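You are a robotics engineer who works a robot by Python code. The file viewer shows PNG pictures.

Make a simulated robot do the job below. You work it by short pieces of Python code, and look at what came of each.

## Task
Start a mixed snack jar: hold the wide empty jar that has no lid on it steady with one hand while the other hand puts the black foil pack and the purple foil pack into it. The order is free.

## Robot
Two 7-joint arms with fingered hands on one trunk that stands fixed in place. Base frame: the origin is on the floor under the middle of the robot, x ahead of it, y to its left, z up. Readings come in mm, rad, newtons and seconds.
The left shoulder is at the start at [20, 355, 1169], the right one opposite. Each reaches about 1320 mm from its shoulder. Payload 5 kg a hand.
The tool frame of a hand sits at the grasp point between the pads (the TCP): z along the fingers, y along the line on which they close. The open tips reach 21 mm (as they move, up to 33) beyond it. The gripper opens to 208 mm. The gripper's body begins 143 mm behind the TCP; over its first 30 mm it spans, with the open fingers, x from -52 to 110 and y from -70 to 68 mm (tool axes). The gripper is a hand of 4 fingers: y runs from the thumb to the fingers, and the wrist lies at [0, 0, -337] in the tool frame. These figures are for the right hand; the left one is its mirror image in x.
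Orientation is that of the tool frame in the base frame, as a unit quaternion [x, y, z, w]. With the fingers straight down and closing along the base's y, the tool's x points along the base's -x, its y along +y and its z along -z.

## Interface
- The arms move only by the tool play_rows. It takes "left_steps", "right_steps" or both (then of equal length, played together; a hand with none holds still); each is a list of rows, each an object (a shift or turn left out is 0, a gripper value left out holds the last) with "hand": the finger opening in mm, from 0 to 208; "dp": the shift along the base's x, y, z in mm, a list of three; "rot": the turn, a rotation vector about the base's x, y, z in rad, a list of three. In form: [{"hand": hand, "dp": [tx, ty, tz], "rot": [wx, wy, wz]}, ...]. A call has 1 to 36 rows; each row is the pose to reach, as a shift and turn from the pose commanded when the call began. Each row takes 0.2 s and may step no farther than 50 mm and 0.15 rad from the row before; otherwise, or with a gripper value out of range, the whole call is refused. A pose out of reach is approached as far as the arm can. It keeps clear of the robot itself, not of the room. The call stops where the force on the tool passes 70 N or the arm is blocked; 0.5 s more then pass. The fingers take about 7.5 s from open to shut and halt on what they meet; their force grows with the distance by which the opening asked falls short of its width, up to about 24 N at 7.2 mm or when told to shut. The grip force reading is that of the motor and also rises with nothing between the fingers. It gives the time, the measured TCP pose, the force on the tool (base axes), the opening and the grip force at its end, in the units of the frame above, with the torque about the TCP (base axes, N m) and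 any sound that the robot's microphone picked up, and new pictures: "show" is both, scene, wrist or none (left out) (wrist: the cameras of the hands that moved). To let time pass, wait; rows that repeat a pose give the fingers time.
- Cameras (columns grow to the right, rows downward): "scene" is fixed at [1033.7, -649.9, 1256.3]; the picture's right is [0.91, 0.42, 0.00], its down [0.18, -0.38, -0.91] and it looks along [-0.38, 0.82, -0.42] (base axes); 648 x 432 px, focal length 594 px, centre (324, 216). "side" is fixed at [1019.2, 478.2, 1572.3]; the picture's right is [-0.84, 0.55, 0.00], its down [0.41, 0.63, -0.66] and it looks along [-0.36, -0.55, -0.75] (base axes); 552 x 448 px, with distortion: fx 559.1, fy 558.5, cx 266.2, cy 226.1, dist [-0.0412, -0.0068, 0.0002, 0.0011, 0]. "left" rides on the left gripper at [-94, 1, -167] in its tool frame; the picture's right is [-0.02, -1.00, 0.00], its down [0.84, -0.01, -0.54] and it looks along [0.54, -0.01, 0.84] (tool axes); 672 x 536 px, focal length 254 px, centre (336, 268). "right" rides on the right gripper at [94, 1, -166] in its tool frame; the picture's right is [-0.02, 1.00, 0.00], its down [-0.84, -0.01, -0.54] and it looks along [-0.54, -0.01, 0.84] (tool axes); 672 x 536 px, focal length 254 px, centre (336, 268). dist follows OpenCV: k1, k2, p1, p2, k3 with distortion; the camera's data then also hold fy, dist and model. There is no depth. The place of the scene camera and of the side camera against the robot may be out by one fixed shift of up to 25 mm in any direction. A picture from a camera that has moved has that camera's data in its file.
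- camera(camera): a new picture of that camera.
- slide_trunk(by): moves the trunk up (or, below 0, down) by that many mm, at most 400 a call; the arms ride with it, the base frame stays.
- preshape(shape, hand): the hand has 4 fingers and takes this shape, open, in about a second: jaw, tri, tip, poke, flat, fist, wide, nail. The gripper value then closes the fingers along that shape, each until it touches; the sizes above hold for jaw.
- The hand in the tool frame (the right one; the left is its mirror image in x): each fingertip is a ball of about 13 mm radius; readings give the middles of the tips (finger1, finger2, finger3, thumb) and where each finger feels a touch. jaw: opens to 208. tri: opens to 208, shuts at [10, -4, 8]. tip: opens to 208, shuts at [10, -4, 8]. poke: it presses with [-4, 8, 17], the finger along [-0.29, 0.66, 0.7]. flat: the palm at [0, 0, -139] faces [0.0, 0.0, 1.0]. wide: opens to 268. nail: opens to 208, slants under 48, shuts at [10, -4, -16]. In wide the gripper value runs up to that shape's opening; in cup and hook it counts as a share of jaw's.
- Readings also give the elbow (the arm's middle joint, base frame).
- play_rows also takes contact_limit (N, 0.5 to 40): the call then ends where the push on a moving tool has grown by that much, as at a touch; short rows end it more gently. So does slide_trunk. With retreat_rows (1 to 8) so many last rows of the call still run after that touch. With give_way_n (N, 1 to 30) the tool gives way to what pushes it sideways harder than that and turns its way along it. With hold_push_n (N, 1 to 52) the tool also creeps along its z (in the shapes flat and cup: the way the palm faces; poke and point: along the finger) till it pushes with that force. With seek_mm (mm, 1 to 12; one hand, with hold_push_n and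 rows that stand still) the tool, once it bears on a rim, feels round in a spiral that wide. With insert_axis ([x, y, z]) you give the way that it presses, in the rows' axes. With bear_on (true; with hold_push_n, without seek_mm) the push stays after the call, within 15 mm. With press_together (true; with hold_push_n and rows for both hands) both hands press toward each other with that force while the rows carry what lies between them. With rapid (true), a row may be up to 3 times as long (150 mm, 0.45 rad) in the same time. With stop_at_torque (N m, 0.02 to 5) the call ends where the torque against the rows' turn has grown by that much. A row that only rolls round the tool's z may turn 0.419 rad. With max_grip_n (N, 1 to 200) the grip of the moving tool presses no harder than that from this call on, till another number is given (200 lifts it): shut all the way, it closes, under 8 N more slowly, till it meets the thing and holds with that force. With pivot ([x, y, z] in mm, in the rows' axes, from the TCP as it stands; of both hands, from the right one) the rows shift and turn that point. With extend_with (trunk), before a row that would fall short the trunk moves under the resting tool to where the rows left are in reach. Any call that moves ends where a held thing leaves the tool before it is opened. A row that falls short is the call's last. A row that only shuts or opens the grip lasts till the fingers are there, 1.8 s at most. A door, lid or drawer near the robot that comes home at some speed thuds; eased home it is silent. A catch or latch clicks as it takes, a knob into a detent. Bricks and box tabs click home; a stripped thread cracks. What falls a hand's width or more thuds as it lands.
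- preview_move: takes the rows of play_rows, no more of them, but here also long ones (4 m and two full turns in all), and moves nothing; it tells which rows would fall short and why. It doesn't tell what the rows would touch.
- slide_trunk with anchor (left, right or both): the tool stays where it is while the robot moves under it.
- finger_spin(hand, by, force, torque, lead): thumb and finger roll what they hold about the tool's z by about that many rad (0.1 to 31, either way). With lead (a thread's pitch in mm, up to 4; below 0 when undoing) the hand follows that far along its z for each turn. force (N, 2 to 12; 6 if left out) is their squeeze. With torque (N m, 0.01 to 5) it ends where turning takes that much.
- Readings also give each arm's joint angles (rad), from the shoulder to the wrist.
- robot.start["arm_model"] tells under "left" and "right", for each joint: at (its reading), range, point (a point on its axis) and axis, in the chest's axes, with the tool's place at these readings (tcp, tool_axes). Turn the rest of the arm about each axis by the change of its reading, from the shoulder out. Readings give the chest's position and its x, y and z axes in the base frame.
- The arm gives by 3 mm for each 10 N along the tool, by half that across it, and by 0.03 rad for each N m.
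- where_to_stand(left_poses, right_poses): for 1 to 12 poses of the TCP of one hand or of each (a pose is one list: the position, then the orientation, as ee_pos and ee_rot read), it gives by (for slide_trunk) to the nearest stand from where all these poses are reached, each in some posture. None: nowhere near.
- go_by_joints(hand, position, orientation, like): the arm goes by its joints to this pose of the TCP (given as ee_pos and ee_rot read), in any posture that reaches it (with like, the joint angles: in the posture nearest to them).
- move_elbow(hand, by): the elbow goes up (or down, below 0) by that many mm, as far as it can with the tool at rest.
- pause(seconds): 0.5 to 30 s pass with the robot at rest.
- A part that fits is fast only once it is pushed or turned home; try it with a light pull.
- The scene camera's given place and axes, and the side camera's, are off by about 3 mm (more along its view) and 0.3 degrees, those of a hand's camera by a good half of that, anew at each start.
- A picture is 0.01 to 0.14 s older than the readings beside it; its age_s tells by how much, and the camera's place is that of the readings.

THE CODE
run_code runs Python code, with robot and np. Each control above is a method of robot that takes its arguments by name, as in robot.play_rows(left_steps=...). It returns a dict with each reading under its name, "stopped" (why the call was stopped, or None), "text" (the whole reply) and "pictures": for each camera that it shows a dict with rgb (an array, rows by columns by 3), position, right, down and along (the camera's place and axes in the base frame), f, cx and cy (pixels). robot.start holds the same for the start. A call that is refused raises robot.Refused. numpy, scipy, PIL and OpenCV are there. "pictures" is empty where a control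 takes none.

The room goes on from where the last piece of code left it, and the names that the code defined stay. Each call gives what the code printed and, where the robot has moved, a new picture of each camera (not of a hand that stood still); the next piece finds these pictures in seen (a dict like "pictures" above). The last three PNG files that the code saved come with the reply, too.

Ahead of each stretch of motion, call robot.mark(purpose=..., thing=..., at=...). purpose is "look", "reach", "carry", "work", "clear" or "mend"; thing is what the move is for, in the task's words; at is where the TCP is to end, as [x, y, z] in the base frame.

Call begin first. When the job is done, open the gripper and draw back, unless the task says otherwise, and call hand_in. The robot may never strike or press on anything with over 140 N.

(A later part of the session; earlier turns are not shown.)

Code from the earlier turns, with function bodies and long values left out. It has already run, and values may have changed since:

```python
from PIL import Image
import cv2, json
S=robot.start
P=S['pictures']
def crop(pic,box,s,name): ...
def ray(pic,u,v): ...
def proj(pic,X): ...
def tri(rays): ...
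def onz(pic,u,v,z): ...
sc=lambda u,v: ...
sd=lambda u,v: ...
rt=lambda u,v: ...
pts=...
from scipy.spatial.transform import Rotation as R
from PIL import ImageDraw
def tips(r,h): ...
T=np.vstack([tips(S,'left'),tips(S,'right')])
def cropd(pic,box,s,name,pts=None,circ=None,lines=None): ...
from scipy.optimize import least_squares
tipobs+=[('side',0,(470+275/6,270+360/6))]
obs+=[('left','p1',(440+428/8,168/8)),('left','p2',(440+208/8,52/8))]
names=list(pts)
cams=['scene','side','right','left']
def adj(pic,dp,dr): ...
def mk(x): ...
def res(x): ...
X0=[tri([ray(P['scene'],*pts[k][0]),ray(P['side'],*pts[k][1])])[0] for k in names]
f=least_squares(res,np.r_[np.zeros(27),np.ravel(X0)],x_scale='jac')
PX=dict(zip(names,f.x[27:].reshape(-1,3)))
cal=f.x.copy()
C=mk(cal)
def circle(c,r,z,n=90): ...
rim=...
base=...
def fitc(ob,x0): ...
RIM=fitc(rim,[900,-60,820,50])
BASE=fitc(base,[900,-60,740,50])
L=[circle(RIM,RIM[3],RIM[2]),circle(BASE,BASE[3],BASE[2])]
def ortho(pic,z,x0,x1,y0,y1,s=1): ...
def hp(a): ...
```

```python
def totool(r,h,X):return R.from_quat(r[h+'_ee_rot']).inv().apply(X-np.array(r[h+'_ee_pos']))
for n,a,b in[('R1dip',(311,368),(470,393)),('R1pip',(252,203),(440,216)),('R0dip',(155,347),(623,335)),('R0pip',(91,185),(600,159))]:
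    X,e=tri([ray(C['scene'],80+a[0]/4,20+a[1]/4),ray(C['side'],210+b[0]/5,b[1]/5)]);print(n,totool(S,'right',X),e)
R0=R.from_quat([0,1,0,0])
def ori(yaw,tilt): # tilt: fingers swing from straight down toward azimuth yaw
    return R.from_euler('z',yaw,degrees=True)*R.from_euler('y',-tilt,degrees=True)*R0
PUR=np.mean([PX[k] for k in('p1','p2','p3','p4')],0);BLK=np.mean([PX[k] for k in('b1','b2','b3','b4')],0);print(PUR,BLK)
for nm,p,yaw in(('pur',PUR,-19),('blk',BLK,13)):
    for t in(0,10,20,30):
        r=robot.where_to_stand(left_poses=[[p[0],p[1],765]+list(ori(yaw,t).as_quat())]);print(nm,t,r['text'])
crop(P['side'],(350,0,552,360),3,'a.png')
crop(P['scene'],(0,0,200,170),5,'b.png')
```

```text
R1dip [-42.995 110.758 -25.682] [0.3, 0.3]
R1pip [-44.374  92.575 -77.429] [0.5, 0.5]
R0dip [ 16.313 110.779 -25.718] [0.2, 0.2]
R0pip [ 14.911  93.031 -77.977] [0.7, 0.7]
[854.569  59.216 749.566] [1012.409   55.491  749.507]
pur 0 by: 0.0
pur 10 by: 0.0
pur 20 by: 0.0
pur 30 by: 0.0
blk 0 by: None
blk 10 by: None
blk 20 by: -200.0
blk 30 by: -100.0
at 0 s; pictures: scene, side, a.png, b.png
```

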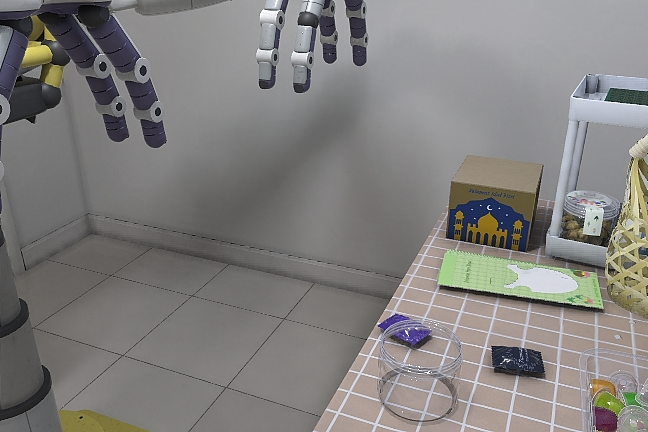

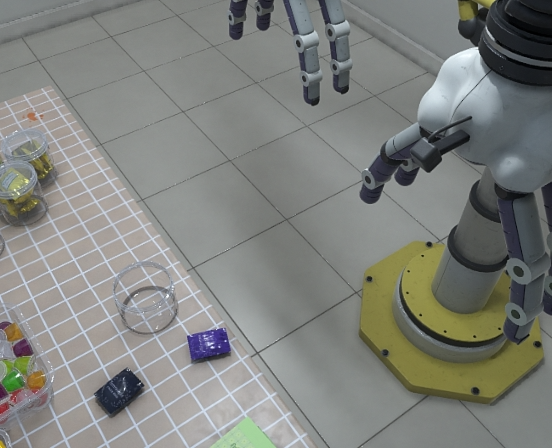

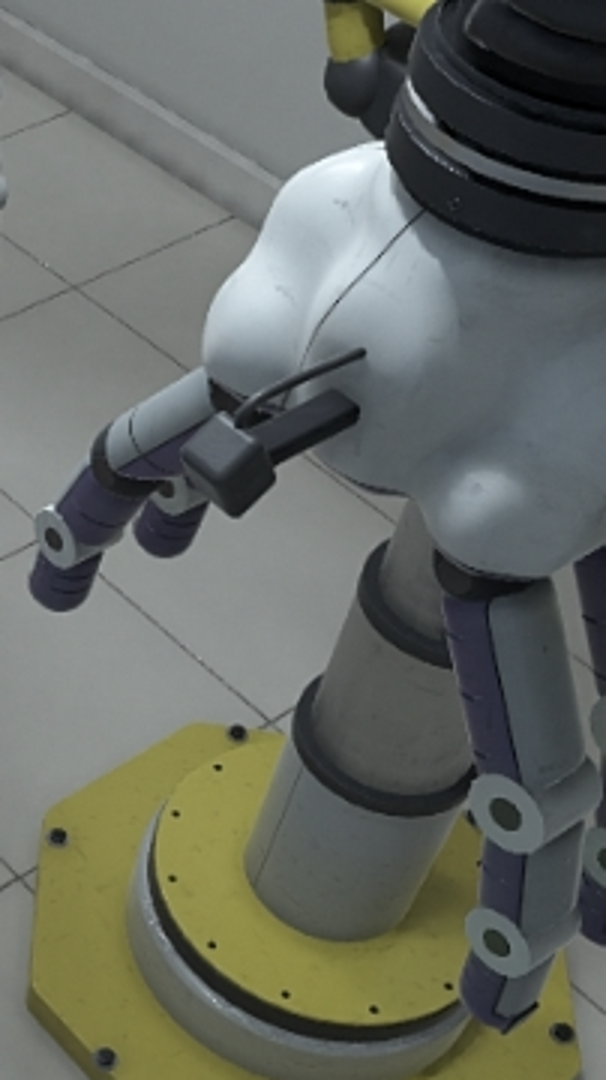

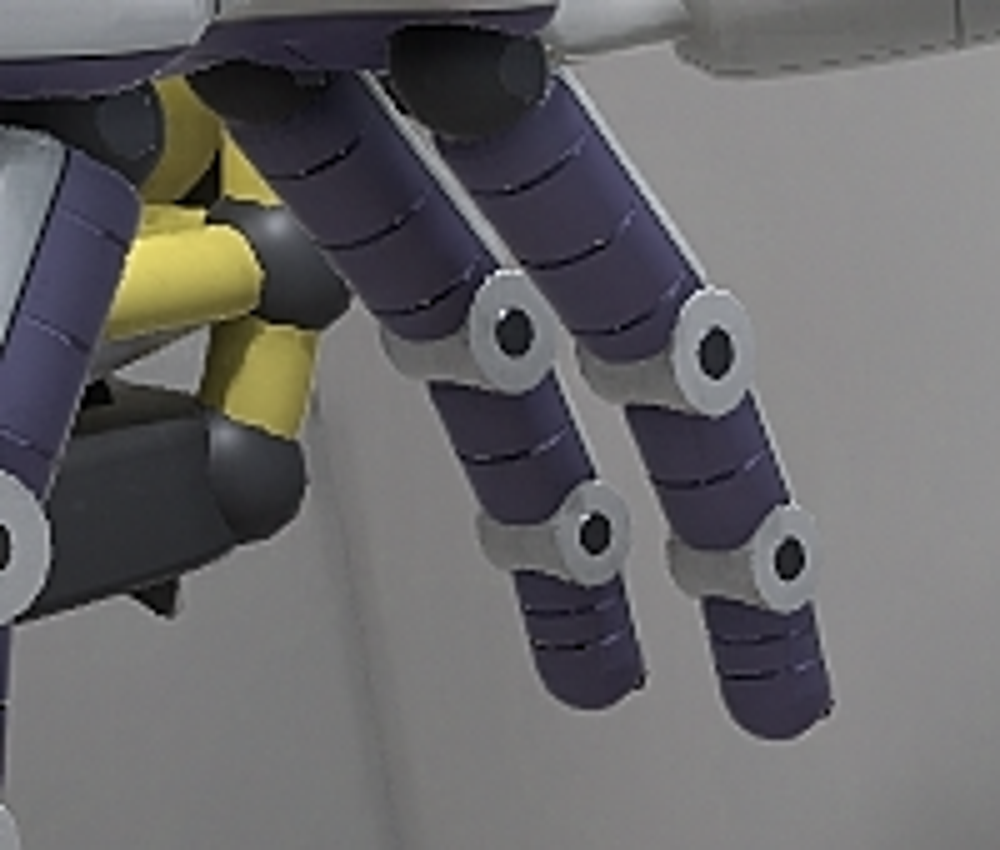

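```python
JAR=np.array([908,-57.4]);ZT=740;ZR=818
def seg(a,b,r1,r2,n=8):
    t=np.linspace(0,1,n)[:,None];return np.c_[a+(b-a)*t,r1+(r2-r1)*t]
def fingerpts(yt,zt=8,slant=8):
    B=np.array([51,-146.]);Tp=np.array([yt,zt]);s=np.radians(slant)
    D=Tp+35.5*np.array([np.sin(s),-np.cos(s)]);d=np.linalg.norm(D-B);e=(D-B)/d
    a=np.arccos(np.clip((80**2+d*d-55**2)/(160*d),-1,1));n=np.array([e[1],-e[0]])
    return Tp,D,B+80*(np.cos(a)*e+np.sin(a)*n),B
def handmodel(gap,h,zt=8,slant=8):
    Tp,D,Pp,B=fingerpts(gap/2+13,zt,slant);o=[]
    for sx in(-29,29):
        for sy in(-1,1):
            f=lambda p:np.array([sx,sy*p[0],p[1]])
            o+=[seg(f(Tp),f(D),13,14.5),seg(f(D),f(Pp),14.5,17),seg(f(Pp),f(B),17,17)]
    for z in(-162,-180,-200):
        for x in(-31,0,31):
            for y in(-49,-25,0,25,49):o.append([[x,y,z,25]])
    o.append(seg(np.array([0,0,-230.]),np.array([0,0,-337.]),55,55))
    o.append([[100*(1 if h=='right' else -1),0,-175,22]])
    return np.vstack(o)
def world(m,p,Rm):return np.c_[Rm.apply(m[:,:3])+p,m[:,3]]
def dd(a,b):return (np.linalg.norm(a[:,None,:3]-b[None,:,:3],axis=2)-a[:,None,3]-b[None,:,3]).min()
def djar(a):
    r=np.linalg.norm(a[:,:2]-JAR,axis=1);dr=np.maximum(np.abs(r-47.5)-2.5,0);dz=np.maximum(a[:,2]-ZR,0)
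    return (np.hypot(dr,dz)-a[:,3]).min()
def tcp_for(pt,Rm,off):return np.array(pt)-Rm.apply(off)
NEAR=np.array([29,0,8.]);FAR=np.array([-29,0,8.])
uB=np.array([np.cos(np.radians(13.2)),np.sin(np.radians(13.2)),0]);uP=np.array([np.cos(np.radians(-19)),np.sin(np.radians(-19)),0])
for az in(70,80,90,100):
  for pit in(30,38):
    Rr=ori(az,90-pit);pr=np.r_[JAR,758+29*np.cos(np.radians(pit))];W=world(handmodel(96,'right'),pr,Rr)
    out=[]
    for nm,pt,Rl,off,g in[('blk',np.r_[(BLK+8*uB)[:2],754.5],ori(13,22),NEAR,60),('pur',np.r_[PUR[:2],754.5],ori(-19,0),FAR,60)]+[('rb%d'%y,np.r_[JAR,835],ori(y,55),NEAR,54) for y in(-45,-60,-75,-90)]+[('rp%d'%y,np.r_[JAR,835],ori(y,0),FAR,54) for y in(-45,-60,-75)]:
        L=world(handmodel(g,'left'),tcp_for(pt,Rl,off),Rl);out.append('%s %.0f/%.0f'%(nm,dd(L,W),djar(L)))
    print(az,pit,'tab',(W[:,2]-W[:,3]).min().round(),out)
def pose(p,Rm):return [float(v) for v in np.r_[p,Rm.as_quat()]]
LP=[pose(tcp_for(np.r_[(BLK+8*uB)[:2],754.5],ori(13,22),NEAR),ori(13,22)),pose(tcp_for(np.r_[(BLK-20*uB)[:2],850],ori(13,22),NEAR),ori(13,22)),pose(tcp_for(np.r_[PUR[:2],754.5],ori(-19,0),FAR),ori(-19,0)),pose(tcp_for(np.r_[JAR,835],ori(-70,55),NEAR),ori(-70,55)),pose(tcp_for(np.r_[JAR,835],ori(-70,0),FAR),ori(-70,0)),pose(tcp_for(np.r_[JAR,865],ori(-70,0),FAR),ori(-70,0))]
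for p in LP:print(np.array(p),robot.where_to_stand(left_poses=[p])['text'])
RP=[pose(np.r_[JAR,783],ori(88,60))]
print(robot.where_to_stand(right_poses=RP)['text'],robot.where_to_stand(left_poses=LP,right_poses=RP)['text'])
```

```text
70 30 tab 741.0 ['blk 23/39', 'pur -0/25', 'rb-45 -3/5', 'rb-60 3/5', 'rb-75 4/5', 'rb-90 3/5', 'rp-45 -18/5', 'rp-60 -7/5', 'rp-75 2/5']
70 38 tab 740.0 ['blk 24/39', 'pur -3/25', 'rb-45 -13/5', 'rb-60 -2/5', 'rb-75 4/5', 'rb-90 4/5', 'rp-45 -21/5', 'rp-60 -9/5', 'rp-75 2/5']
80 30 tab 741.0 ['blk 18/39', 'pur 2/25', 'rb-45 2/5', 'rb-60 4/5', 'rb-75 3/5', 'rb-90 2/5', 'rp-45 -11/5', 'rp-60 -1/5', 'rp-75 6/5']
80 38 tab 740.0 ['blk 20/39', 'pur 3/25', 'rb-45 -4/5', 'rb-60 3/5', 'rb-75 4/5', 'rb-90 3/5', 'rp-45 -14/5', 'rp-60 -2/5', 'rp-75 8/5']
90 30 tab 741.0 ['blk 16/39', 'pur 7/25', 'rb-45 4/5', 'rb-60 4/5', 'rb-75 3/5', 'rb-90 3/5', 'rp-45 -4/5', 'rp-60 5/5', 'rp-75 3/5']
90 38 tab 740.0 ['blk 16/39', 'pur 8/25', 'rb-45 1/5', 'rb-60 4/5', 'rb-75 3/5', 'rb-90 2/5', 'rp-45 -5/5', 'rp-60 6/5', 'rp-75 4/5']
100 30 tab 741.0 ['blk 13/39', 'pur 14/25', 'rb-45 4/5', 'rb-60 3/5', 'rb-75 2/5', 'rb-90 2/5', 'rp-45 2/5', 'rp-60 4/5', 'rp-75 2/5']
100 38 tab 740.0 ['blk 9/39', 'pur 15/25', 'rb-45 4/5', 'rb-60 4/5', 'rb-75 2/5', 'rb-90 3/5', 'rp-45 2/5', 'rp-60 6/5', 'rp-75 2/5']
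[1043.477   62.692  772.781   -0.111    0.975    0.022    0.19 ] by: None
[1016.216   56.298  868.281   -0.111    0.975    0.022    0.19 ] by: 0.0
[827.149  68.658 762.5     0.165   0.986   0.      0.   ] by: 0.0
[911.448 -66.873 863.344   0.509   0.727  -0.265   0.378] by: -100.0
[898.081 -30.149 843.      0.574   0.819   0.      0.   ] by: None
[898.081 -30.149 873.      0.574   0.819   0.      0.   ] by: None
by: -400.0 by: None
at 0 s; pictures: scene, side
```

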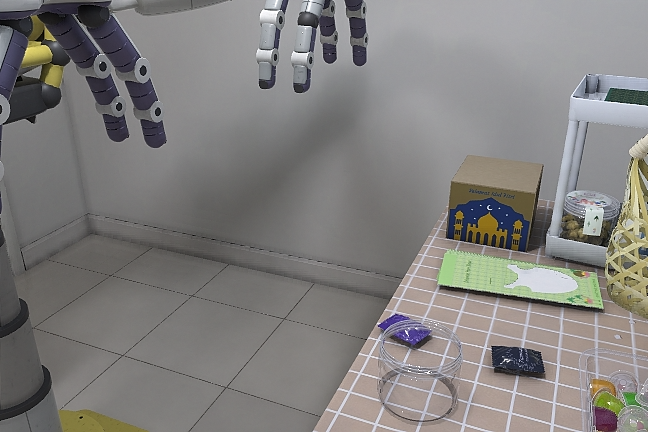

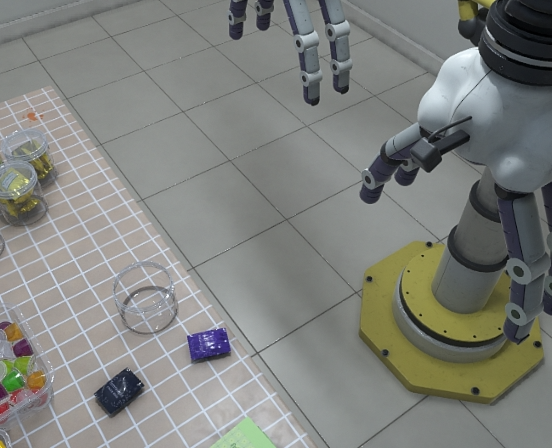

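```python
AM=S['arm_model']
def fk(h,q,chest):
    m=AM[h];Rm=np.eye(3);t=np.zeros(3);ps=[]
    for i in range(7):
        p=np.array(m['point'][i]);a=np.array(m['axis'][i]);a=a/np.linalg.norm(a)
        ps.append(Rm@p+t+chest)
        Ri=R.from_rotvec(a*(q[i]-m['at'][i])).as_matrix();t=t+Rm@(p-Ri@p);Rm=Rm@Ri
    return Rm@np.array(m['tcp'])+t+chest,R.from_matrix(Rm@np.array(m['tool_axes']).T),np.array(ps)
def ik(h,p,Rm,chest,q0):
    rg=np.array(AM[h]['range'])
    def rr(q):
        a,b,_=fk(h,q,chest);return np.r_[a-p,(b*Rm.inv()).as_rotvec()*300,(q-q0)*.5]
    g=least_squares(rr,np.clip(q0,rg[:,0]+.03,rg[:,1]-.03),bounds=(rg[:,0]+.02,rg[:,1]-.02));return g.x,np.linalg.norm(g.fun[:6])
qL=np.array(S['left_joint angles']);qR=np.array(S['right_joint angles'])
for dz in(0,-120):
    ch=np.array([0,.9,1168.4+dz])
    for h,q0,ps in(('left',qL,LP),('right',qR,RP)):
        for p in ps:
            q,e=ik(h,np.array(p[:3]),R.from_quat(p[3:]),ch,q0);J=fk(h,q,ch)[2];print(dz,h,q,round(e,1),np.linalg.norm(J[5]-J[1]).round(),J[3].round())
def row(r,h,p,Rm,hand=None):
    d={'dp':[float(v) for v in np.array(p)-np.array(r[h+'_ee_pos'])],'rot':[float(v) for v in(Rm*R.from_quat(r[h+'_ee_rot']).inv()).as_rotvec()]}
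    if hand is not None:d['hand']=float(hand)
    return d
for p in LP:print(robot.preview_move(left_steps=[row(S,'left',p[:3],R.from_quat(p[3:]))])['text'])
for p in RP:print(robot.preview_move(right_steps=[row(S,'right',p[:3],R.from_quat(p[3:]))])['text'])
```

```text
0 left [ 1.51  -0.062 -1.675  0.586 -1.831  1.227 -0.625] 0.0 960.0 [ 525.  287. 1134.]
0 left [ 1.609  0.02  -1.631  0.793 -1.831  1.352 -0.534] 0.0 933.0 [ 530.  329. 1186.]
0 left [ 1.479  0.216 -1.559  1.165 -1.65   1.528 -0.952] 0.0 860.0 [ 524.  429. 1123.]
0 left [ 1.198  0.385 -1.175  1.316 -1.539  0.836 -2.1  ] 0.0 821.0 [ 477.  516. 1005.]
0 left [ 1.578 -0.131 -1.549  0.591 -1.584  1.588 -2.071] 0.0 959.0 [ 520.  253. 1173.]
0 left [ 1.608 -0.134 -1.538  0.583 -1.574  1.617 -2.075] 0.0 960.0 [ 520.  251. 1188.]
0 right [ 1.139  0.414 -1.131  0.958 -1.034  1.129  0.238] 0.0 904.0 [ 463. -529.  982.]
-120 left [ 1.631 -0.05  -1.634  0.612 -1.785  1.343 -0.65 ] 0.0 957.0 [ 526.  294. 1077.]
-120 left [ 1.73  -0.006 -1.594  0.729 -1.763  1.454 -0.601] 0.0 942.0 [ 523.  316. 1128.]
-120 left [ 1.594  0.217 -1.5    1.17  -1.579  1.65  -0.949] 0.0 858.0 [ 525.  430. 1063.]
-120 left [ 1.32   0.387 -1.135  1.344 -1.521  0.942 -2.001] 0.0 814.0 [494. 517. 943.]
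-120 left [ 1.703 -0.172 -1.507  0.497 -1.544  1.705 -2.117] 0.0 968.0 [ 511.  232. 1116.]
-120 left [ 1.737 -0.198 -1.5    0.439 -1.536  1.734 -2.147] 0.0 973.0 [ 505.  219. 1132.]
-120 right [ 1.249  0.459 -1.123  1.061 -1.036  1.165  0.396] 0.0 883.0 [ 473. -550.  914.]
every row is in reach
left fingertips at the last pose, as now bent (base frame): [[1045.0, 184.0, 776.0], [993.0, 172.0, 755.0], [1046.0, -56.0, 755.0], [1098.0, -44.0, 776.0]]
every row is in reach
left fingertips at the last pose, as now bent (base frame): [[1018.0, 177.0, 872.0], [966.0, 165.0, 850.0], [1018.0, -63.0, 850.0], [1071.0, -50.0, 872.0]]
every row is in reach
left fingertips at the last pose, as now bent (base frame): [[892.0, 170.0, 754.0], [837.0, 189.0, 755.0], [761.0, -32.0, 755.0], [816.0, -51.0, 754.0]]
every row is in reach
left fingertips at the last pose, as now bent (base frame): [[1028.0, -48.0, 882.0], [1017.0, -17.0, 835.0], [797.0, -97.0, 835.0], [808.0, -128.0, 882.0]]
every row is in reach
left fingertips at the last pose, as now bent (base frame): [[1017.0, -17.0, 835.0], [997.0, 38.0, 835.0], [777.0, -42.0, 835.0], [797.0, -97.0, 835.0]]
every row is in reach
left fingertips at the last pose, as now bent (base frame): [[1017.0, -17.0, 865.0], [997.0, 38.0, 865.0], [777.0, -42.0, 865.0], [797.0, -97.0, 865.0]]
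every row is in reach
right fingertips at the last pose, as now bent (base frame): [[792.0, -60.0, 753.0], [793.0, -31.0, 803.0], [1025.0, -39.0, 803.0], [1025.0, -69.0, 754.0]]
at 0 s; pictures: scene, side
```

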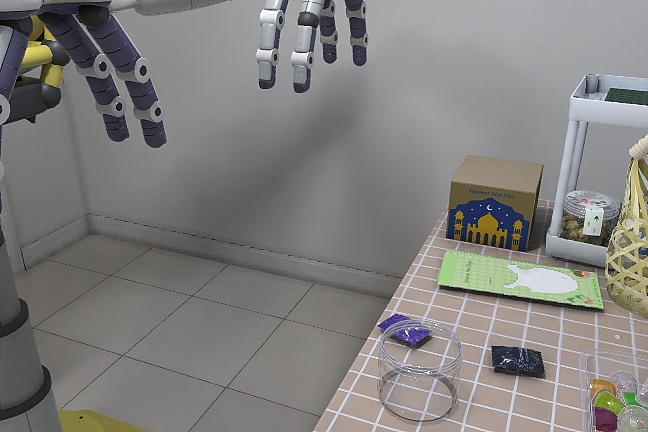

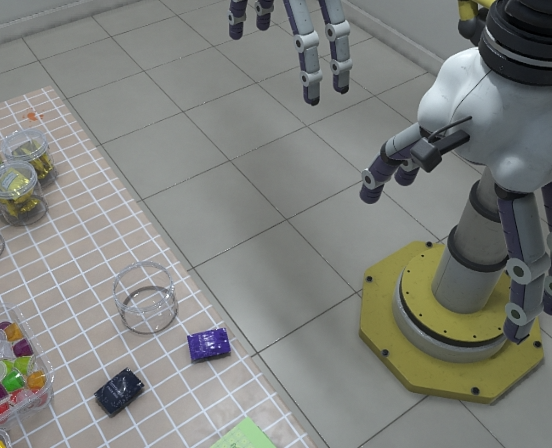

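```python
from scipy.optimize import minimize
SH=np.array([20,356,1168.])
def packpts(c,u):
    v=np.array([-u[1],u[0],0]);z=np.array([0,0,1.])
    return np.array([c+a*u*32.5+b*v*22.7 for a in(-1,1) for b in(-1,1)]+[c+a*u*22+b*v*18+k*z*9.5 for a in(-1,1) for b in(-1,1) for k in(-1,1)])
def rightpose(az,pit,back=0):
    Rr=ori(az,90-pit);return tcp_for(np.r_[JAR-back*np.array([np.cos(np.radians(az)),np.sin(np.radians(az))]),758+29*np.cos(np.radians(pit))],Rr,[0,0,8]),Rr
def best_release(W,pk,Rp,pp,off,x0,ML,cl=10):
    pl=Rp.inv().apply(pk-pp)
    def ev(x):
        Rm=ori(x[3],x[4])*R.from_euler('x',x[5],degrees=True);p=tcp_for(np.r_[JAR+x[:2],x[2]],Rm,off)
        L=world(ML,p,Rm);k=Rm.apply(pl)+p
        return dd(L,W),djar(L),45-np.linalg.norm(k[:,:2]-JAR,axis=1).max(),np.linalg.norm(p+Rm.apply([0,0,-337])-SH),k[:,2].min(),np.degrees((Rm*Rp.inv()).magnitude())
    def cost(x):
        a,b,c,d,e,g=ev(x);return 5*max(0,cl-a)+8*max(0,4-b)+5*max(0,6-c)-.3*c+max(0,d-958)+max(e,795)+.12*g+.2*abs(x[5])
    o=minimize(cost,x0,method='Nelder-Mead',options=dict(maxfev=500,initial_simplex=np.vstack([x0,x0+np.diag([5,5,5,12,10,6])])))
    return o.fun,o.x,np.array(ev(o.x))
ML=handmodel(54,'left');MO=handmodel(62,'left')
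picks={'pur':(PUR,uP,-19,48,-9),'blk':(BLK,uB,13.2,24,6)}
for az,pit in[(55,30),(65,30),(75,30),(90,30)]:
    W=world(handmodel(96,'right'),*rightpose(az,pit))
    for nm,(c,u,yaw,t,du) in picks.items():
        Rp=ori(yaw,t);pp=tcp_for(np.r_[(c+du*u)[:2],754],Rp,NEAR);L=world(MO,pp,Rp)
        print(az,pit,nm,'pick',round(dd(L,W)),round(djar(L)))
        for y0,t0 in([(-70,15),(-10,15),(40,15)] if nm=='pur' else [(-70,55),(-10,30),(30,30)]):
            f_,x,e=best_release(W,packpts(c,u),Rp,pp,NEAR,np.array([0,0,840,y0,t0,0.]),ML);print('    ',round(f_),x.round(),e.round())
```

```text
55 30 pur pick -6 13
     808 [ -1.   9. 834. -49.   8.  -3.] [ 10.   4.   6. 950. 803.  49.]
     809 [ -3.   1. 837.  22.   6.   3.] [ 11.   4.  11. 958. 805.  57.]
     811 [  1.   5. 840.  28.   1.   7.] [ 10.   4.   9. 958. 804.  64.]
55 30 blk pick 37 34
     820 [  2.  -2. 837. -67.  51.   6.] [ 10.   4.   8. 848. 811.  88.]
     819 [  5.   1. 836.   9.  32.   2.] [ 10.   4.   6. 850. 817.  10.]
     819 [  4.   2. 839.  13.  40.   8.] [ 10.   4.   6. 803. 816.  18.]
65 30 pur pick 1 13
     806 [ -3.   2. 834. -38.  11.  -0.] [ 10.   4.  10. 940. 804.  41.]
     814 [ -7.   1. 837.   2.  26.   4.] [ 10.   4.   6. 852. 811.  29.]
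     809 [  1.  -4. 840.  35.  -7.  12.] [ 10.   4.   6. 958. 800.  73.]
65 30 blk pick 27 34
     818 [  3.  -2. 837. -48.  48.   5.] [ 10.   4.   7. 787. 811.  68.]
     818 [  5.  -1. 837. -13.  39.   4.] [ 10.   4.   6. 793. 815.  32.]
     819 [  4.   2. 837.  16.  35.   5.] [ 10.   4.   6. 837. 817.  12.]
75 30 pur pick 11 13
     807 [ -3.   3. 836. -28.   8.   3.] [ 10.   4.  11. 958. 805.  41.]
     807 [ -0.   8. 834. -38.  11.  -2.] [ 10.   4.   6. 939. 803.  41.]
     808 [ -0.   8. 842.  49. -15.  10.] [ 10.   4.  13. 958. 800.  88.]
75 30 blk pick 19 34
     817 [  3.  -0. 837. -35.  50.   6.] [ 10.   4.   7. 759. 811.  57.]
     820 [  5.  -1. 837.  -9.  35.   1.] [ 10.   6.   6. 815. 818.  25.]
     820 [  5.   2. 836.  21.  32.   3.] [ 10.   4.   6. 865. 818.  11.]
90 30 pur pick 27 13
     808 [ -5.   2. 835. -14.  18.  -0.] [ 15.   4.   9. 895. 807.  30.]
     806 [ -7.   0. 834. -12.   8.   0.] [ 10.   4.   9. 953. 804.  40.]
     808 [  1.  20. 838.  81. -28.   5.] [ 10.   4.   8. 914. 795. 119.]
90 30 blk pick 13 34
     818 [  4.  -3. 840. -31.  64.  17.] [ 10.   4.   7. 744. 808.  70.]
     817 [  5.  -2. 836. -16.  39.   3.] [ 10.   4.   6. 793. 815.  34.]
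     825 [  5.   4. 837.  37.  16.   4.] [ 10.   4.   5. 930. 820.  24.]
at 0 s; pictures: none, as the robot has not moved
```

```python
CMD={h:(np.array(S[h+'_ee_pos'],float),R.from_quat(S[h+'_ee_rot'])) for h in('left','right')}
GAP={'left':208.,'right':208.}
ss=lambda t:(lambda t:t*t*(3-2*t))(np.clip(t,0,1))
def bez(Ps,t):
    Ps=[np.array(p,float) for p in Ps]
    while len(Ps)>1:Ps=[a+(b-a)*t for a,b in zip(Ps,Ps[1:])]
    return Ps[0]
def path(h,ctrl,R1,n,gap=None,off=np.zeros(3),rw=(0,1),gw=(0,1)):
    p0,Ra=CMD[h];rv=(R1*Ra.inv()).as_rotvec();o=[]
    for i in range(1,n+1):
        t=i/n;Rm=R.from_rotvec(rv*ss((t-rw[0])/(rw[1]-rw[0])))*Ra
        g=None if gap is None else GAP[h]+(gap-GAP[h])*float(np.clip((t-gw[0])/(gw[1]-gw[0]),0,1))
        o.append((bez([p0+Ra.apply(off)]+list(ctrl),ss(t))-Rm.apply(off),Rm,g))
    return o
def rows(h,tr):
    p0,Ra=CMD[h];o=[]
    for p,Rm,g in tr:
        d={'dp':[float(v) for v in p-p0],'rot':[float(v) for v in(Rm*Ra.inv()).as_rotvec()]}
        if g is not None:d['hand']=float(g)
        o.append(d)
    return o
def play(h,tr,**k):
    global last
    r=robot.play_rows(**{h+'_steps':rows(h,tr)},**k);last=r
    if r['stopped']:CMD[h]=(np.array(r[h+'_ee_pos'],float),R.from_quat(r[h+'_ee_rot']))
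    else:CMD[h]=tr[-1][:2]
    for _,_,g in tr:
        if g is not None:GAP[h]=g
    print(r['text']);print('aim',tr[-1][0],'rot err',(R.from_quat(r[h+'_ee_rot'])*tr[-1][1].inv()).as_rotvec());print(tips(r,h));return r
pr,Rr=rightpose(84,30);zr=Rr.apply([0,0,1])
st=pr-55*zr
tr=path('right',[[720,-270,1020],st-130*zr,st],Rr,20,gap=128,rw=(0,.85),gw=(0,.85))
WL=world(handmodel(208,'left'),*CMD['left'])
for p,Rm,g in tr[1::2]:
    W=world(handmodel(g,'right'),p,Rm);print(p.round(),round(g),round(djar(W)),round(dd(W,WL)),(W[:,2]-W[:,3]).min().round(),(W[:,0]+W[:,3]).max().round())
pv=robot.preview_move(right_steps=rows('right',tr))['text'];print(pv)
assert 'every row is in reach' in pv
robot.mark(purpose='reach',thing='wide empty jar',at=[float(v) for v in pr])
r=play('right',tr)
```

```text
[ 550. -206. 1044.] 199 349 209 1019.0 604.0
[ 592. -218. 1035.] 189 330 226 1000.0 655.0
[ 651. -230. 1015.] 180 300 250 970.0 732.0
[ 719. -233.  985.] 170 244 274 932.0 815.0
[ 784. -224.  945.] 161 182 299 890.0 889.0
[ 837. -203.  903.] 152 128 324 852.0 943.0
[ 874. -175.  865.] 142 84 342 819.0 980.0
[ 894. -144.  837.] 133 51 351 794.0 1001.0
[ 901. -121.  820.] 128 31 350 778.0 1008.0
[ 902. -112.  815.] 128 25 349 772.0 1010.0
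every row is in reach
right fingertips at the last pose, as now bent (base frame): [[786.0, -106.0, 785.0], [790.0, -78.0, 835.0], [1020.0, -102.0, 835.0], [1018.0, -132.0, 785.0]]
Traceback (most recent call last):
  File "code10", line 40, in <module>
    r=play('right',tr)
  File "code10", line 25, in play
    r=robot.play_rows(**{h+'_steps':rows(h,tr)},**k);last=r
Refused: row 8 steps farther than a row can; nothing moved
at 0 s; pictures: scene, side
```

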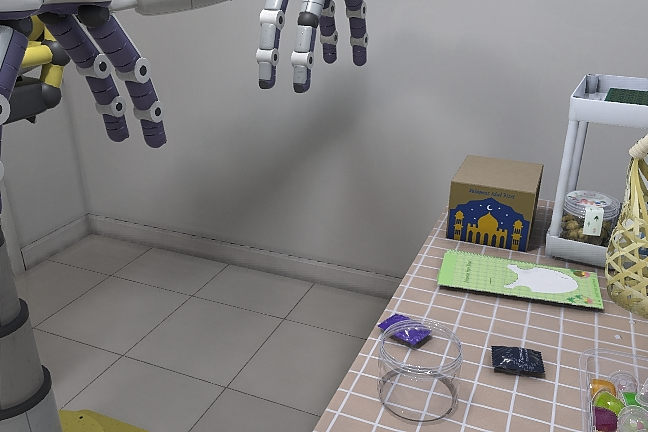

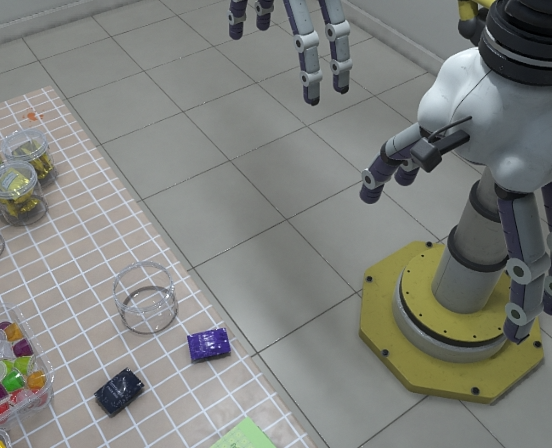

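```python
tr=path('right',[[720,-270,1020],st-130*zr,st],Rr,23,gap=128,rw=(0,.88),gw=(0,.85))
robot.mark(purpose='reach',thing='wide empty jar',at=[float(v) for v in pr])
r=play('right',tr)
```

```text
time_s: 5.0
left_ee_pos: [619.2, 269.7, 1073.1]
left_ee_rot: [0.0, 1.0, -0.001, 0.0]
left_contact_force: [-0.3, 0.4, 0.2]
left_ft_torque: [0.01, 0.0, 0.01]
left_finger_gap: 207.7
left_finger_force: 0.1
left_shape: jaw
left_fingertips: [[-28.9, 116.6, 7.8], [29.7, 117.3, 8.1], [28.4, -117.2, 7.9], [-28.9, -116.7, 7.9]]
left_joint angles: [1.758, 0.724, -1.309, 1.847, -1.319, 1.895, -0.389]
left_elbow: [416.2, 663.4, 1252.5]
right_ee_pos: [903.6, -113.1, 814.7]
right_ee_rot: [-0.579, 0.644, 0.336, 0.37]
right_contact_force: [-1.2, -0.8, -0.5]
right_ft_torque: [0.04, 0.0, 0.01]
right_finger_gap: 127.8
right_finger_force: 0.0
right_shape: jaw
right_fingertips: [[28.9, 76.5, 8.3], [-28.9, 76.3, 9.4], [-28.8, -77.0, 7.7], [28.9, -76.6, 8.8]]
right_joint angles: [1.206, 0.564, -1.264, 1.105, -0.911, 1.031, 0.293]
right_elbow: [445.1, -598.2, 1016.1]
right joints allow a turn about the tool's z of: [3.316, -3.316]
trunk travel left (down, up): [-546.0, 75.0]
chest position: [1.2, -0.3, 1167.2]
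chest axes: [[1.0, 0.0, -0.0019], [0.0, 1.0, 0.0], [0.0019, 0.0, 1.0]]
aim [ 902.297 -111.661  814.615] rot err [0.    0.004 0.001]
[[ 826.634 -112.401  785.854]
 [ 830.137  -82.734  835.349]
 [ 982.458 -100.118  835.452]
 [ 978.954 -127.819  784.944]]
at 5 s; pictures: scene, right, side
```

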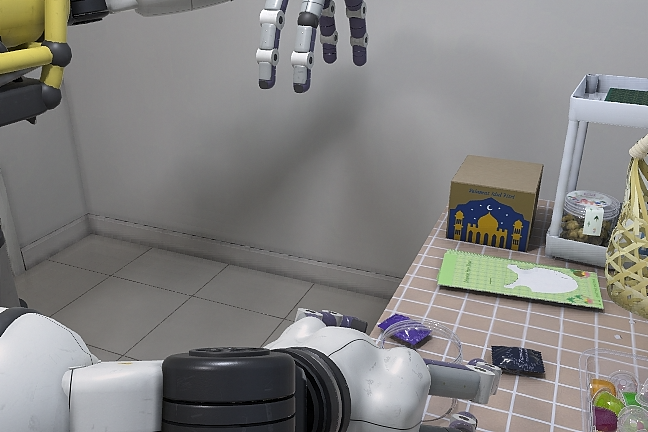

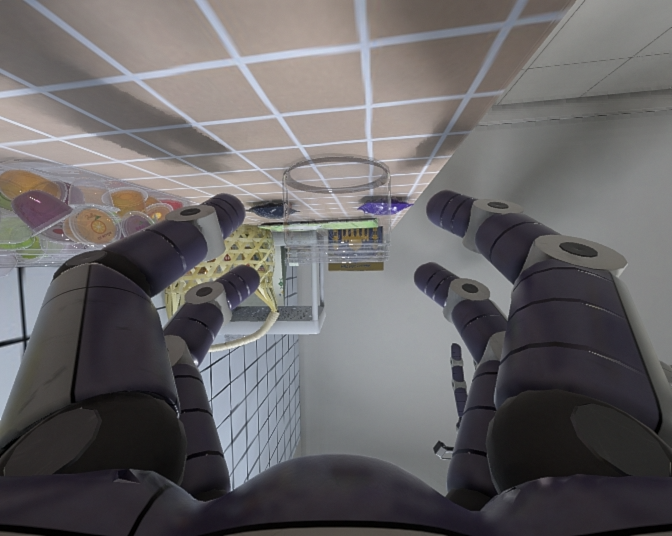

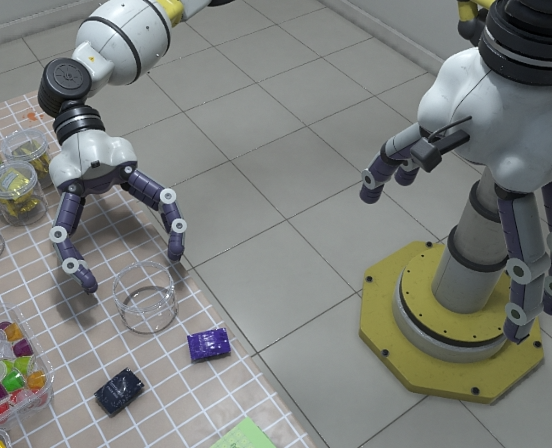

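```python
def cal_pic(c,pic):
    i=cams.index(c)
    if i<2:return adj(pic,cal[3+6*i:6+6*i]+cal[:3],cal[6+6*i:9+6*i])
    return pic
def skel(r,h,gap,slant=8):
    Rm=R.from_quat(r[h+'_ee_rot']);p=np.array(r[h+'_ee_pos']);F=np.array(fingerpts(gap/2+13,8,slant))
    return [Rm.apply(np.c_[np.full(4,sx),sy*F[:,0],F[:,1]])+p for sx in(-29,29) for sy in(-1,1)]
R1pic=dict(seen['right']);r1=r
JL=[circle(JAR,48,818),circle(JAR,50,800),circle(JAR,48,741)]
cropd(seen['right'],(235,140,435,285),6,'a.png',np.array(list(PX.values())),None,JL)
cropd(cal_pic('side',seen['side']),(30,130,240,350),5,'b.png',tips(r,'right'),13,skel(r,'right',128))
im=Image.fromarray(seen['right']['rgb']).crop((235,140,435,285)).resize((1200,870),Image.BICUBIC).rotate(180);im.save('c.png')
```

```text
at 5 s; pictures: a.png, b.png, c.png
```

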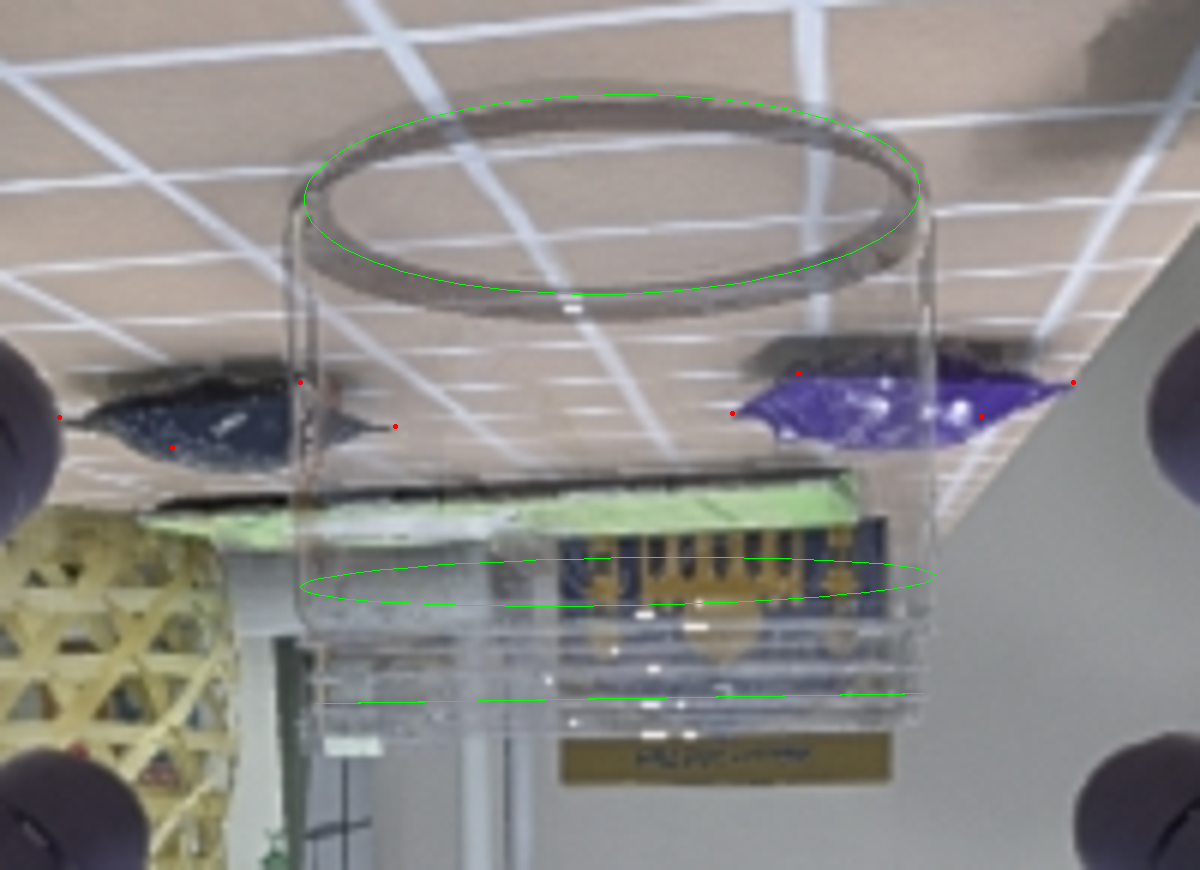

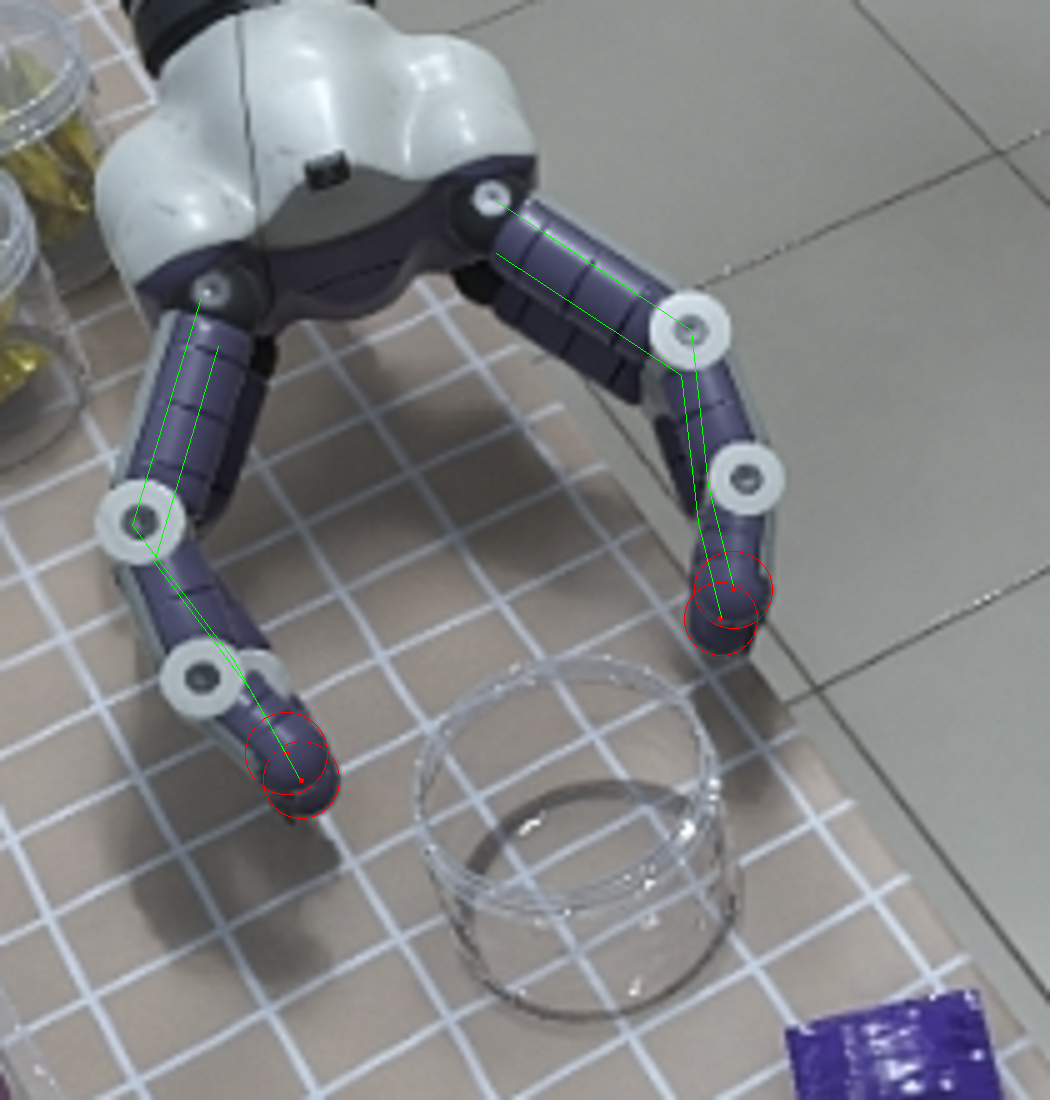

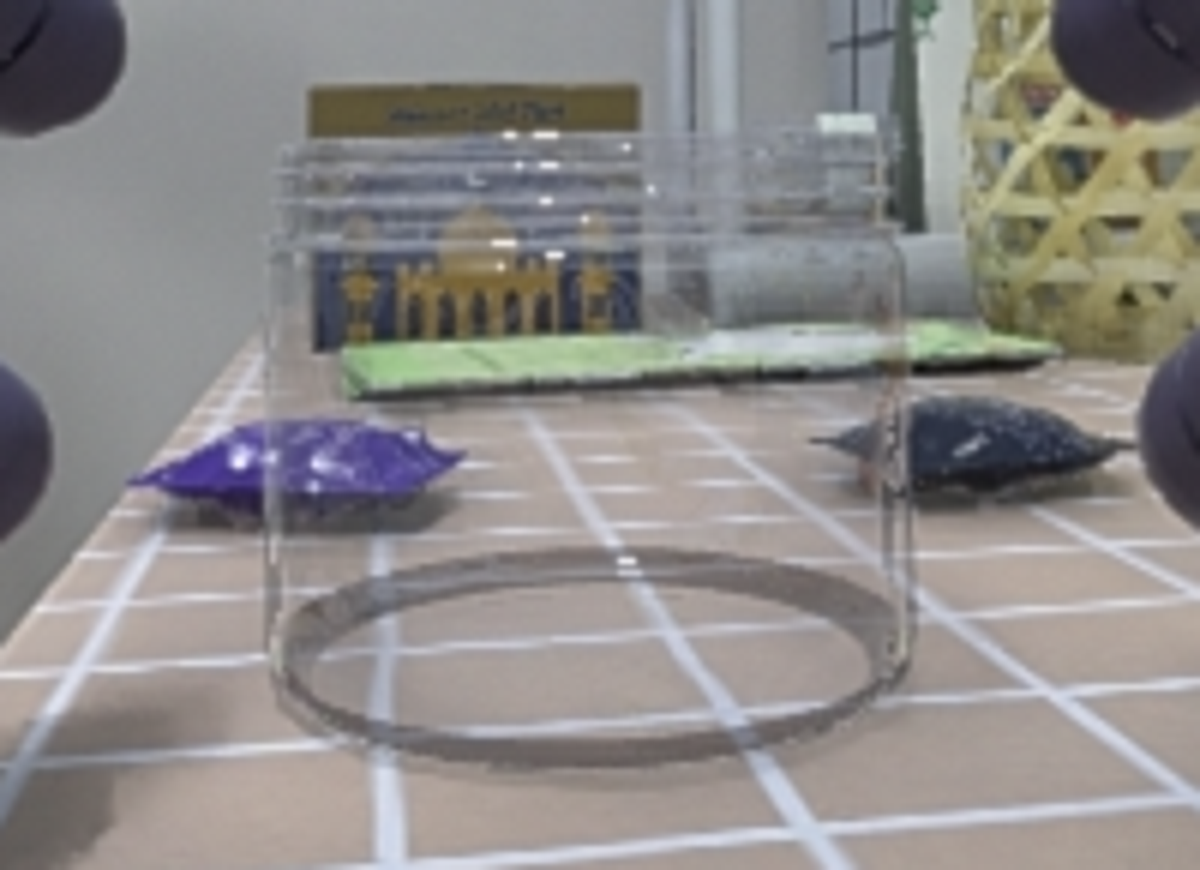

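```python
ZR=821
def hub(r,h,pic,uv,x):
    o,d=ray(pic,*uv);o=totool(r,h,o);d=R.from_quat(r[h+'_ee_rot']).inv().apply(d);return o+d*(x-o[0])/d[0]
sp=cal_pic('side',seen['side'])
for n,(u,v),x in[('base',(490,197),-47),('pip',(690,329),-44.5),('dip',(745,479),-43),('base',(211,290),-47),('pip',(140,521),-44.5),('dip',(202,677),-43)]:
    print(n,hub(r,'right',sp,(30+u/5,130+v/5),x))
pg=pr+np.array([-0.5,0.5,0])
tr=path('right',[pg],Rr,7,gap=114,gw=(.4,1))
tr+=[(pg,Rr,104),(pg,Rr,88)]
robot.mark(purpose='reach',thing='wide empty jar',at=[float(v) for v in pg])
r=play('right',tr,max_grip_n=10)
```

```text
base [ -47.      47.608 -141.893]
pip [-44.5    93.615 -76.798]
dip [-43.     91.816 -22.131]
base [ -47.     -47.492 -141.482]
pip [-44.5   -93.39  -76.869]
dip [-43.    -92.483 -22.585]
time_s: 8.1
left_ee_pos: [619.1, 269.8, 1073.1]
left_ee_rot: [0.0, 1.0, -0.001, 0.0]
left_contact_force: [0.2, -0.4, 0.2]
left_mean force: [-0.01, 0.27, 0.12]
left_ft_torque: [0.01, 0.03, -0.03]
left_finger_gap: 207.7
left_finger_force: 0.0
left_shape: jaw
left_fingertips: [[-28.9, 116.6, 7.8], [29.7, 117.3, 8.1], [28.4, -117.2, 7.9], [-28.9, -116.7, 7.9]]
left_joint angles: [1.758, 0.726, -1.309, 1.847, -1.319, 1.897, -0.389]
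left_elbow: [416.2, 663.4, 1252.5]
right_ee_pos: [907.0, -63.9, 788.7]
right_ee_rot: [-0.579, 0.644, 0.336, 0.37]
right_contact_force: [0.4, 0.2, 0.3]
right_mean force: [-0.37, -0.17, -0.05]
right_ft_torque: [-0.02, -0.01, 0.04]
right_finger_gap: 90.7
right_finger_force: 10.2
right_shape: jaw
right_fingertips: [[28.6, 56.6, 8.5], [-28.5, 57.1, 7.4], [-29.1, -58.3, 8.2], [29.4, -58.6, 8.3]]
right_touch: [[28.4, 46.9, 10.9], [-28.1, 47.0, 7.6], [-27.5, -48.6, 5.0], [29.6, -48.6, 9.5]]
right_joint angles: [1.189, 0.49, -1.278, 1.066, -0.93, 0.986, 0.291]
right_elbow: [459.1, -564.2, 1003.9]
right joints allow a turn about the tool's z of: [3.316, -3.316]
trunk travel left (down, up): [-546.0, 75.0]
chest position: [1.0, -0.3, 1167.1]
chest axes: [[1.0, 0.0, -0.0018], [0.0, 1.0, 0.0], [0.0018, 0.0, 1.0]]
aim [906.776 -63.79  787.115] rot err [0.    0.004 0.001]
[[849.861 -64.939 759.928]
 [852.437 -37.443 809.92 ]
 [967.319 -48.402 809.542]
 [964.379 -77.435 758.839]]
at 8 s; pictures: scene, right, side
```

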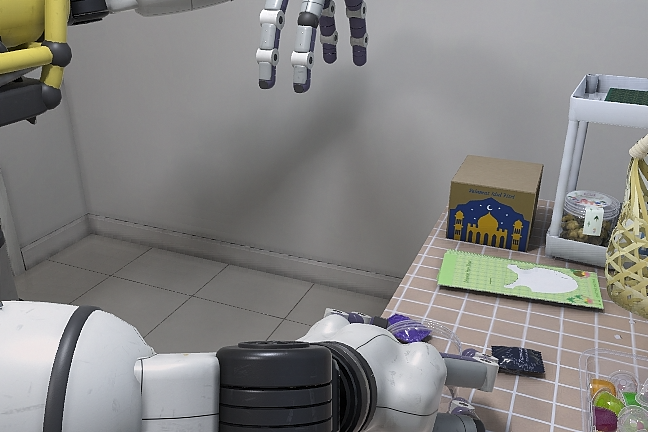

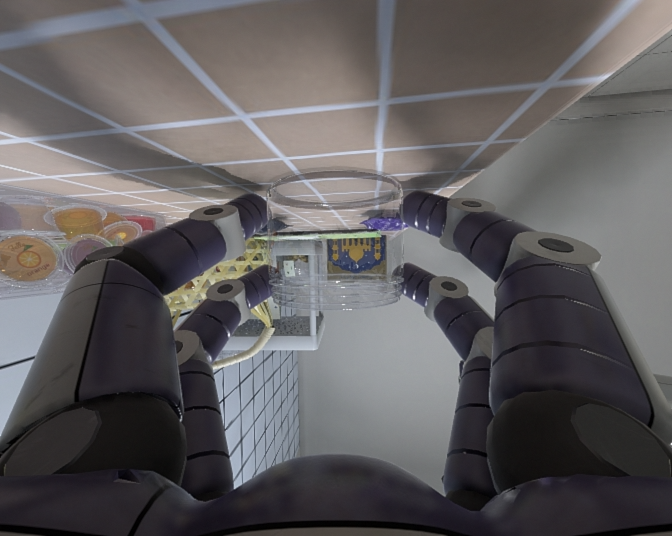

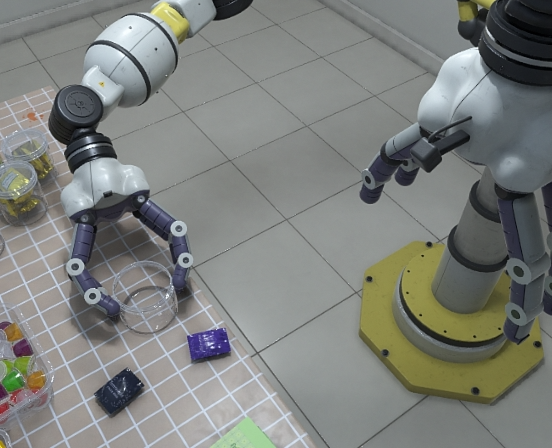

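```python
rH=r;sp=cal_pic('side',seen['side'])
for n,(u,v),x in[('pip',(179.3,229.3),-44.5),('dip',(186,260),-43),('pip',(76,267.5),-44.5),('dip',(93.3,296.3),-43)]:
    print(n,hub(r,'right',sp,(u,v),x))
from scipy.optimize import fsolve
def ang(Pp,D,Tp,B=np.array([47.5,-141.7])):
    a=[np.degrees(np.arctan2(*(np.array(q)-np.array(p)))) for p,q in((B,Pp),(Pp,D),(D,Tp))];return a,a[0]-a[1],a[1]-a[2]
print(ang((92.8,-77.7),(110.8,-25.7),(115.3,9.6)),ang((93.5,-76.8),(92.1,-22.3),(76.6,8.5)))
def fingerpts(yt,zt=8,slant=0,k=.68):
    B=np.array([47.5,-141.7]);e=lambda a:np.array([np.sin(a),np.cos(a)])
    def F(x):
        Pp=B+79.5*e(x[0]);D=Pp+54.7*e(x[0]-x[1]);return D+35*e(x[0]-x[1]*(1+k)),D,Pp,B
    return F(fsolve(lambda x:F(x)[0]-[yt,zt],[.5,.7]))
for g in(208,128,90,60,45):print(g,np.array(fingerpts(g/2+13)).round().tolist())
JL=[circle(JAR,48,821),circle(JAR,45,821),circle(JAR,48,742)]
cropd(sp,(50,180,240,380),5,'b.png',tips(r,'right'),13,skel(r,'right',90)+JL)
cropd(seen['right'],(235,150,435,330),5,'a.png',None,None,JL)
W=world(handmodel(90,'right'),np.array(r['right_ee_pos']),R.from_quat(r['right_ee_rot']))
ML=handmodel(54,'left');MO=handmodel(60,'left')
for nm,c,u,yaw,ts,dus in[('pur',PUR,uP,-19,(35,42,48,55),(-10,-5,0)),('blk',BLK,uB,13.2,(18,22,26,30),(0,5,10))]:
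    for t in ts:
        o=[]
        for du in dus:
            Rp=ori(yaw,t);pp=tcp_for(np.r_[(c+du*u)[:2],754],Rp,NEAR);L=world(MO,pp,Rp);o.append((du,round(dd(L,W)),round(djar(L)),round(np.linalg.norm(pp+Rp.apply([0,0,-337])-SH))))
        print(nm,t,o)
```

```text
pip [-44.5    87.859 -71.346]
dip [-43.     79.023 -19.288]
pip [-44.5   -87.158 -71.267]
dip [-43.    -78.237 -18.65 ]
([np.float64(35.29133718891912), np.float64(19.093492000485615), np.float64(7.264810584084298)], np.float64(16.197845188433508), np.float64(11.828681416401317)) ([np.float64(35.32835613259883), np.float64(-1.471494577730175), np.float64(-26.71367802791835)], np.float64(36.799850710329004), np.float64(25.242183450188172))
208 [[117.0, 8.0], [113.0, -27.0], [96.0, -79.0], [48.0, -142.0]]
128 [[77.0, 8.0], [93.0, -23.0], [95.0, -78.0], [48.0, -142.0]]
90 [[58.0, 8.0], [79.0, -20.0], [89.0, -74.0], [48.0, -142.0]]
60 [[43.0, 8.0], [67.0, -17.0], [82.0, -70.0], [48.0, -142.0]]
45 [[35.0, 8.0], [61.0, -16.0], [78.0, -68.0], [48.0, -142.0]]
pur 35 [(-10, -3, 5, 711), (-5, -5, 1, 716), (0, -5, -3, 721)]
pur 42 [(-10, 0, 10, 681), (-5, -2, 6, 686), (0, -3, 2, 690)]
pur 48 [(-10, 3, 15, 659), (-5, 1, 10, 664), (0, -1, 6, 669)]
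pur 55 [(-10, 9, 19, 639), (-5, 5, 15, 644), (0, 2, 11, 649)]
blk 18 [(0, 15, 36, 972), (5, 20, 41, 977), (10, 24, 46, 981)]
blk 22 [(0, 11, 30, 953), (5, 15, 35, 958), (10, 19, 40, 962)]
blk 26 [(0, 6, 24, 935), (5, 10, 29, 939), (10, 14, 33, 943)]
blk 30 [(0, 2, 18, 918), (5, 6, 22, 922), (10, 10, 26, 926)]
at 8 s; pictures: b.png, a.png
```

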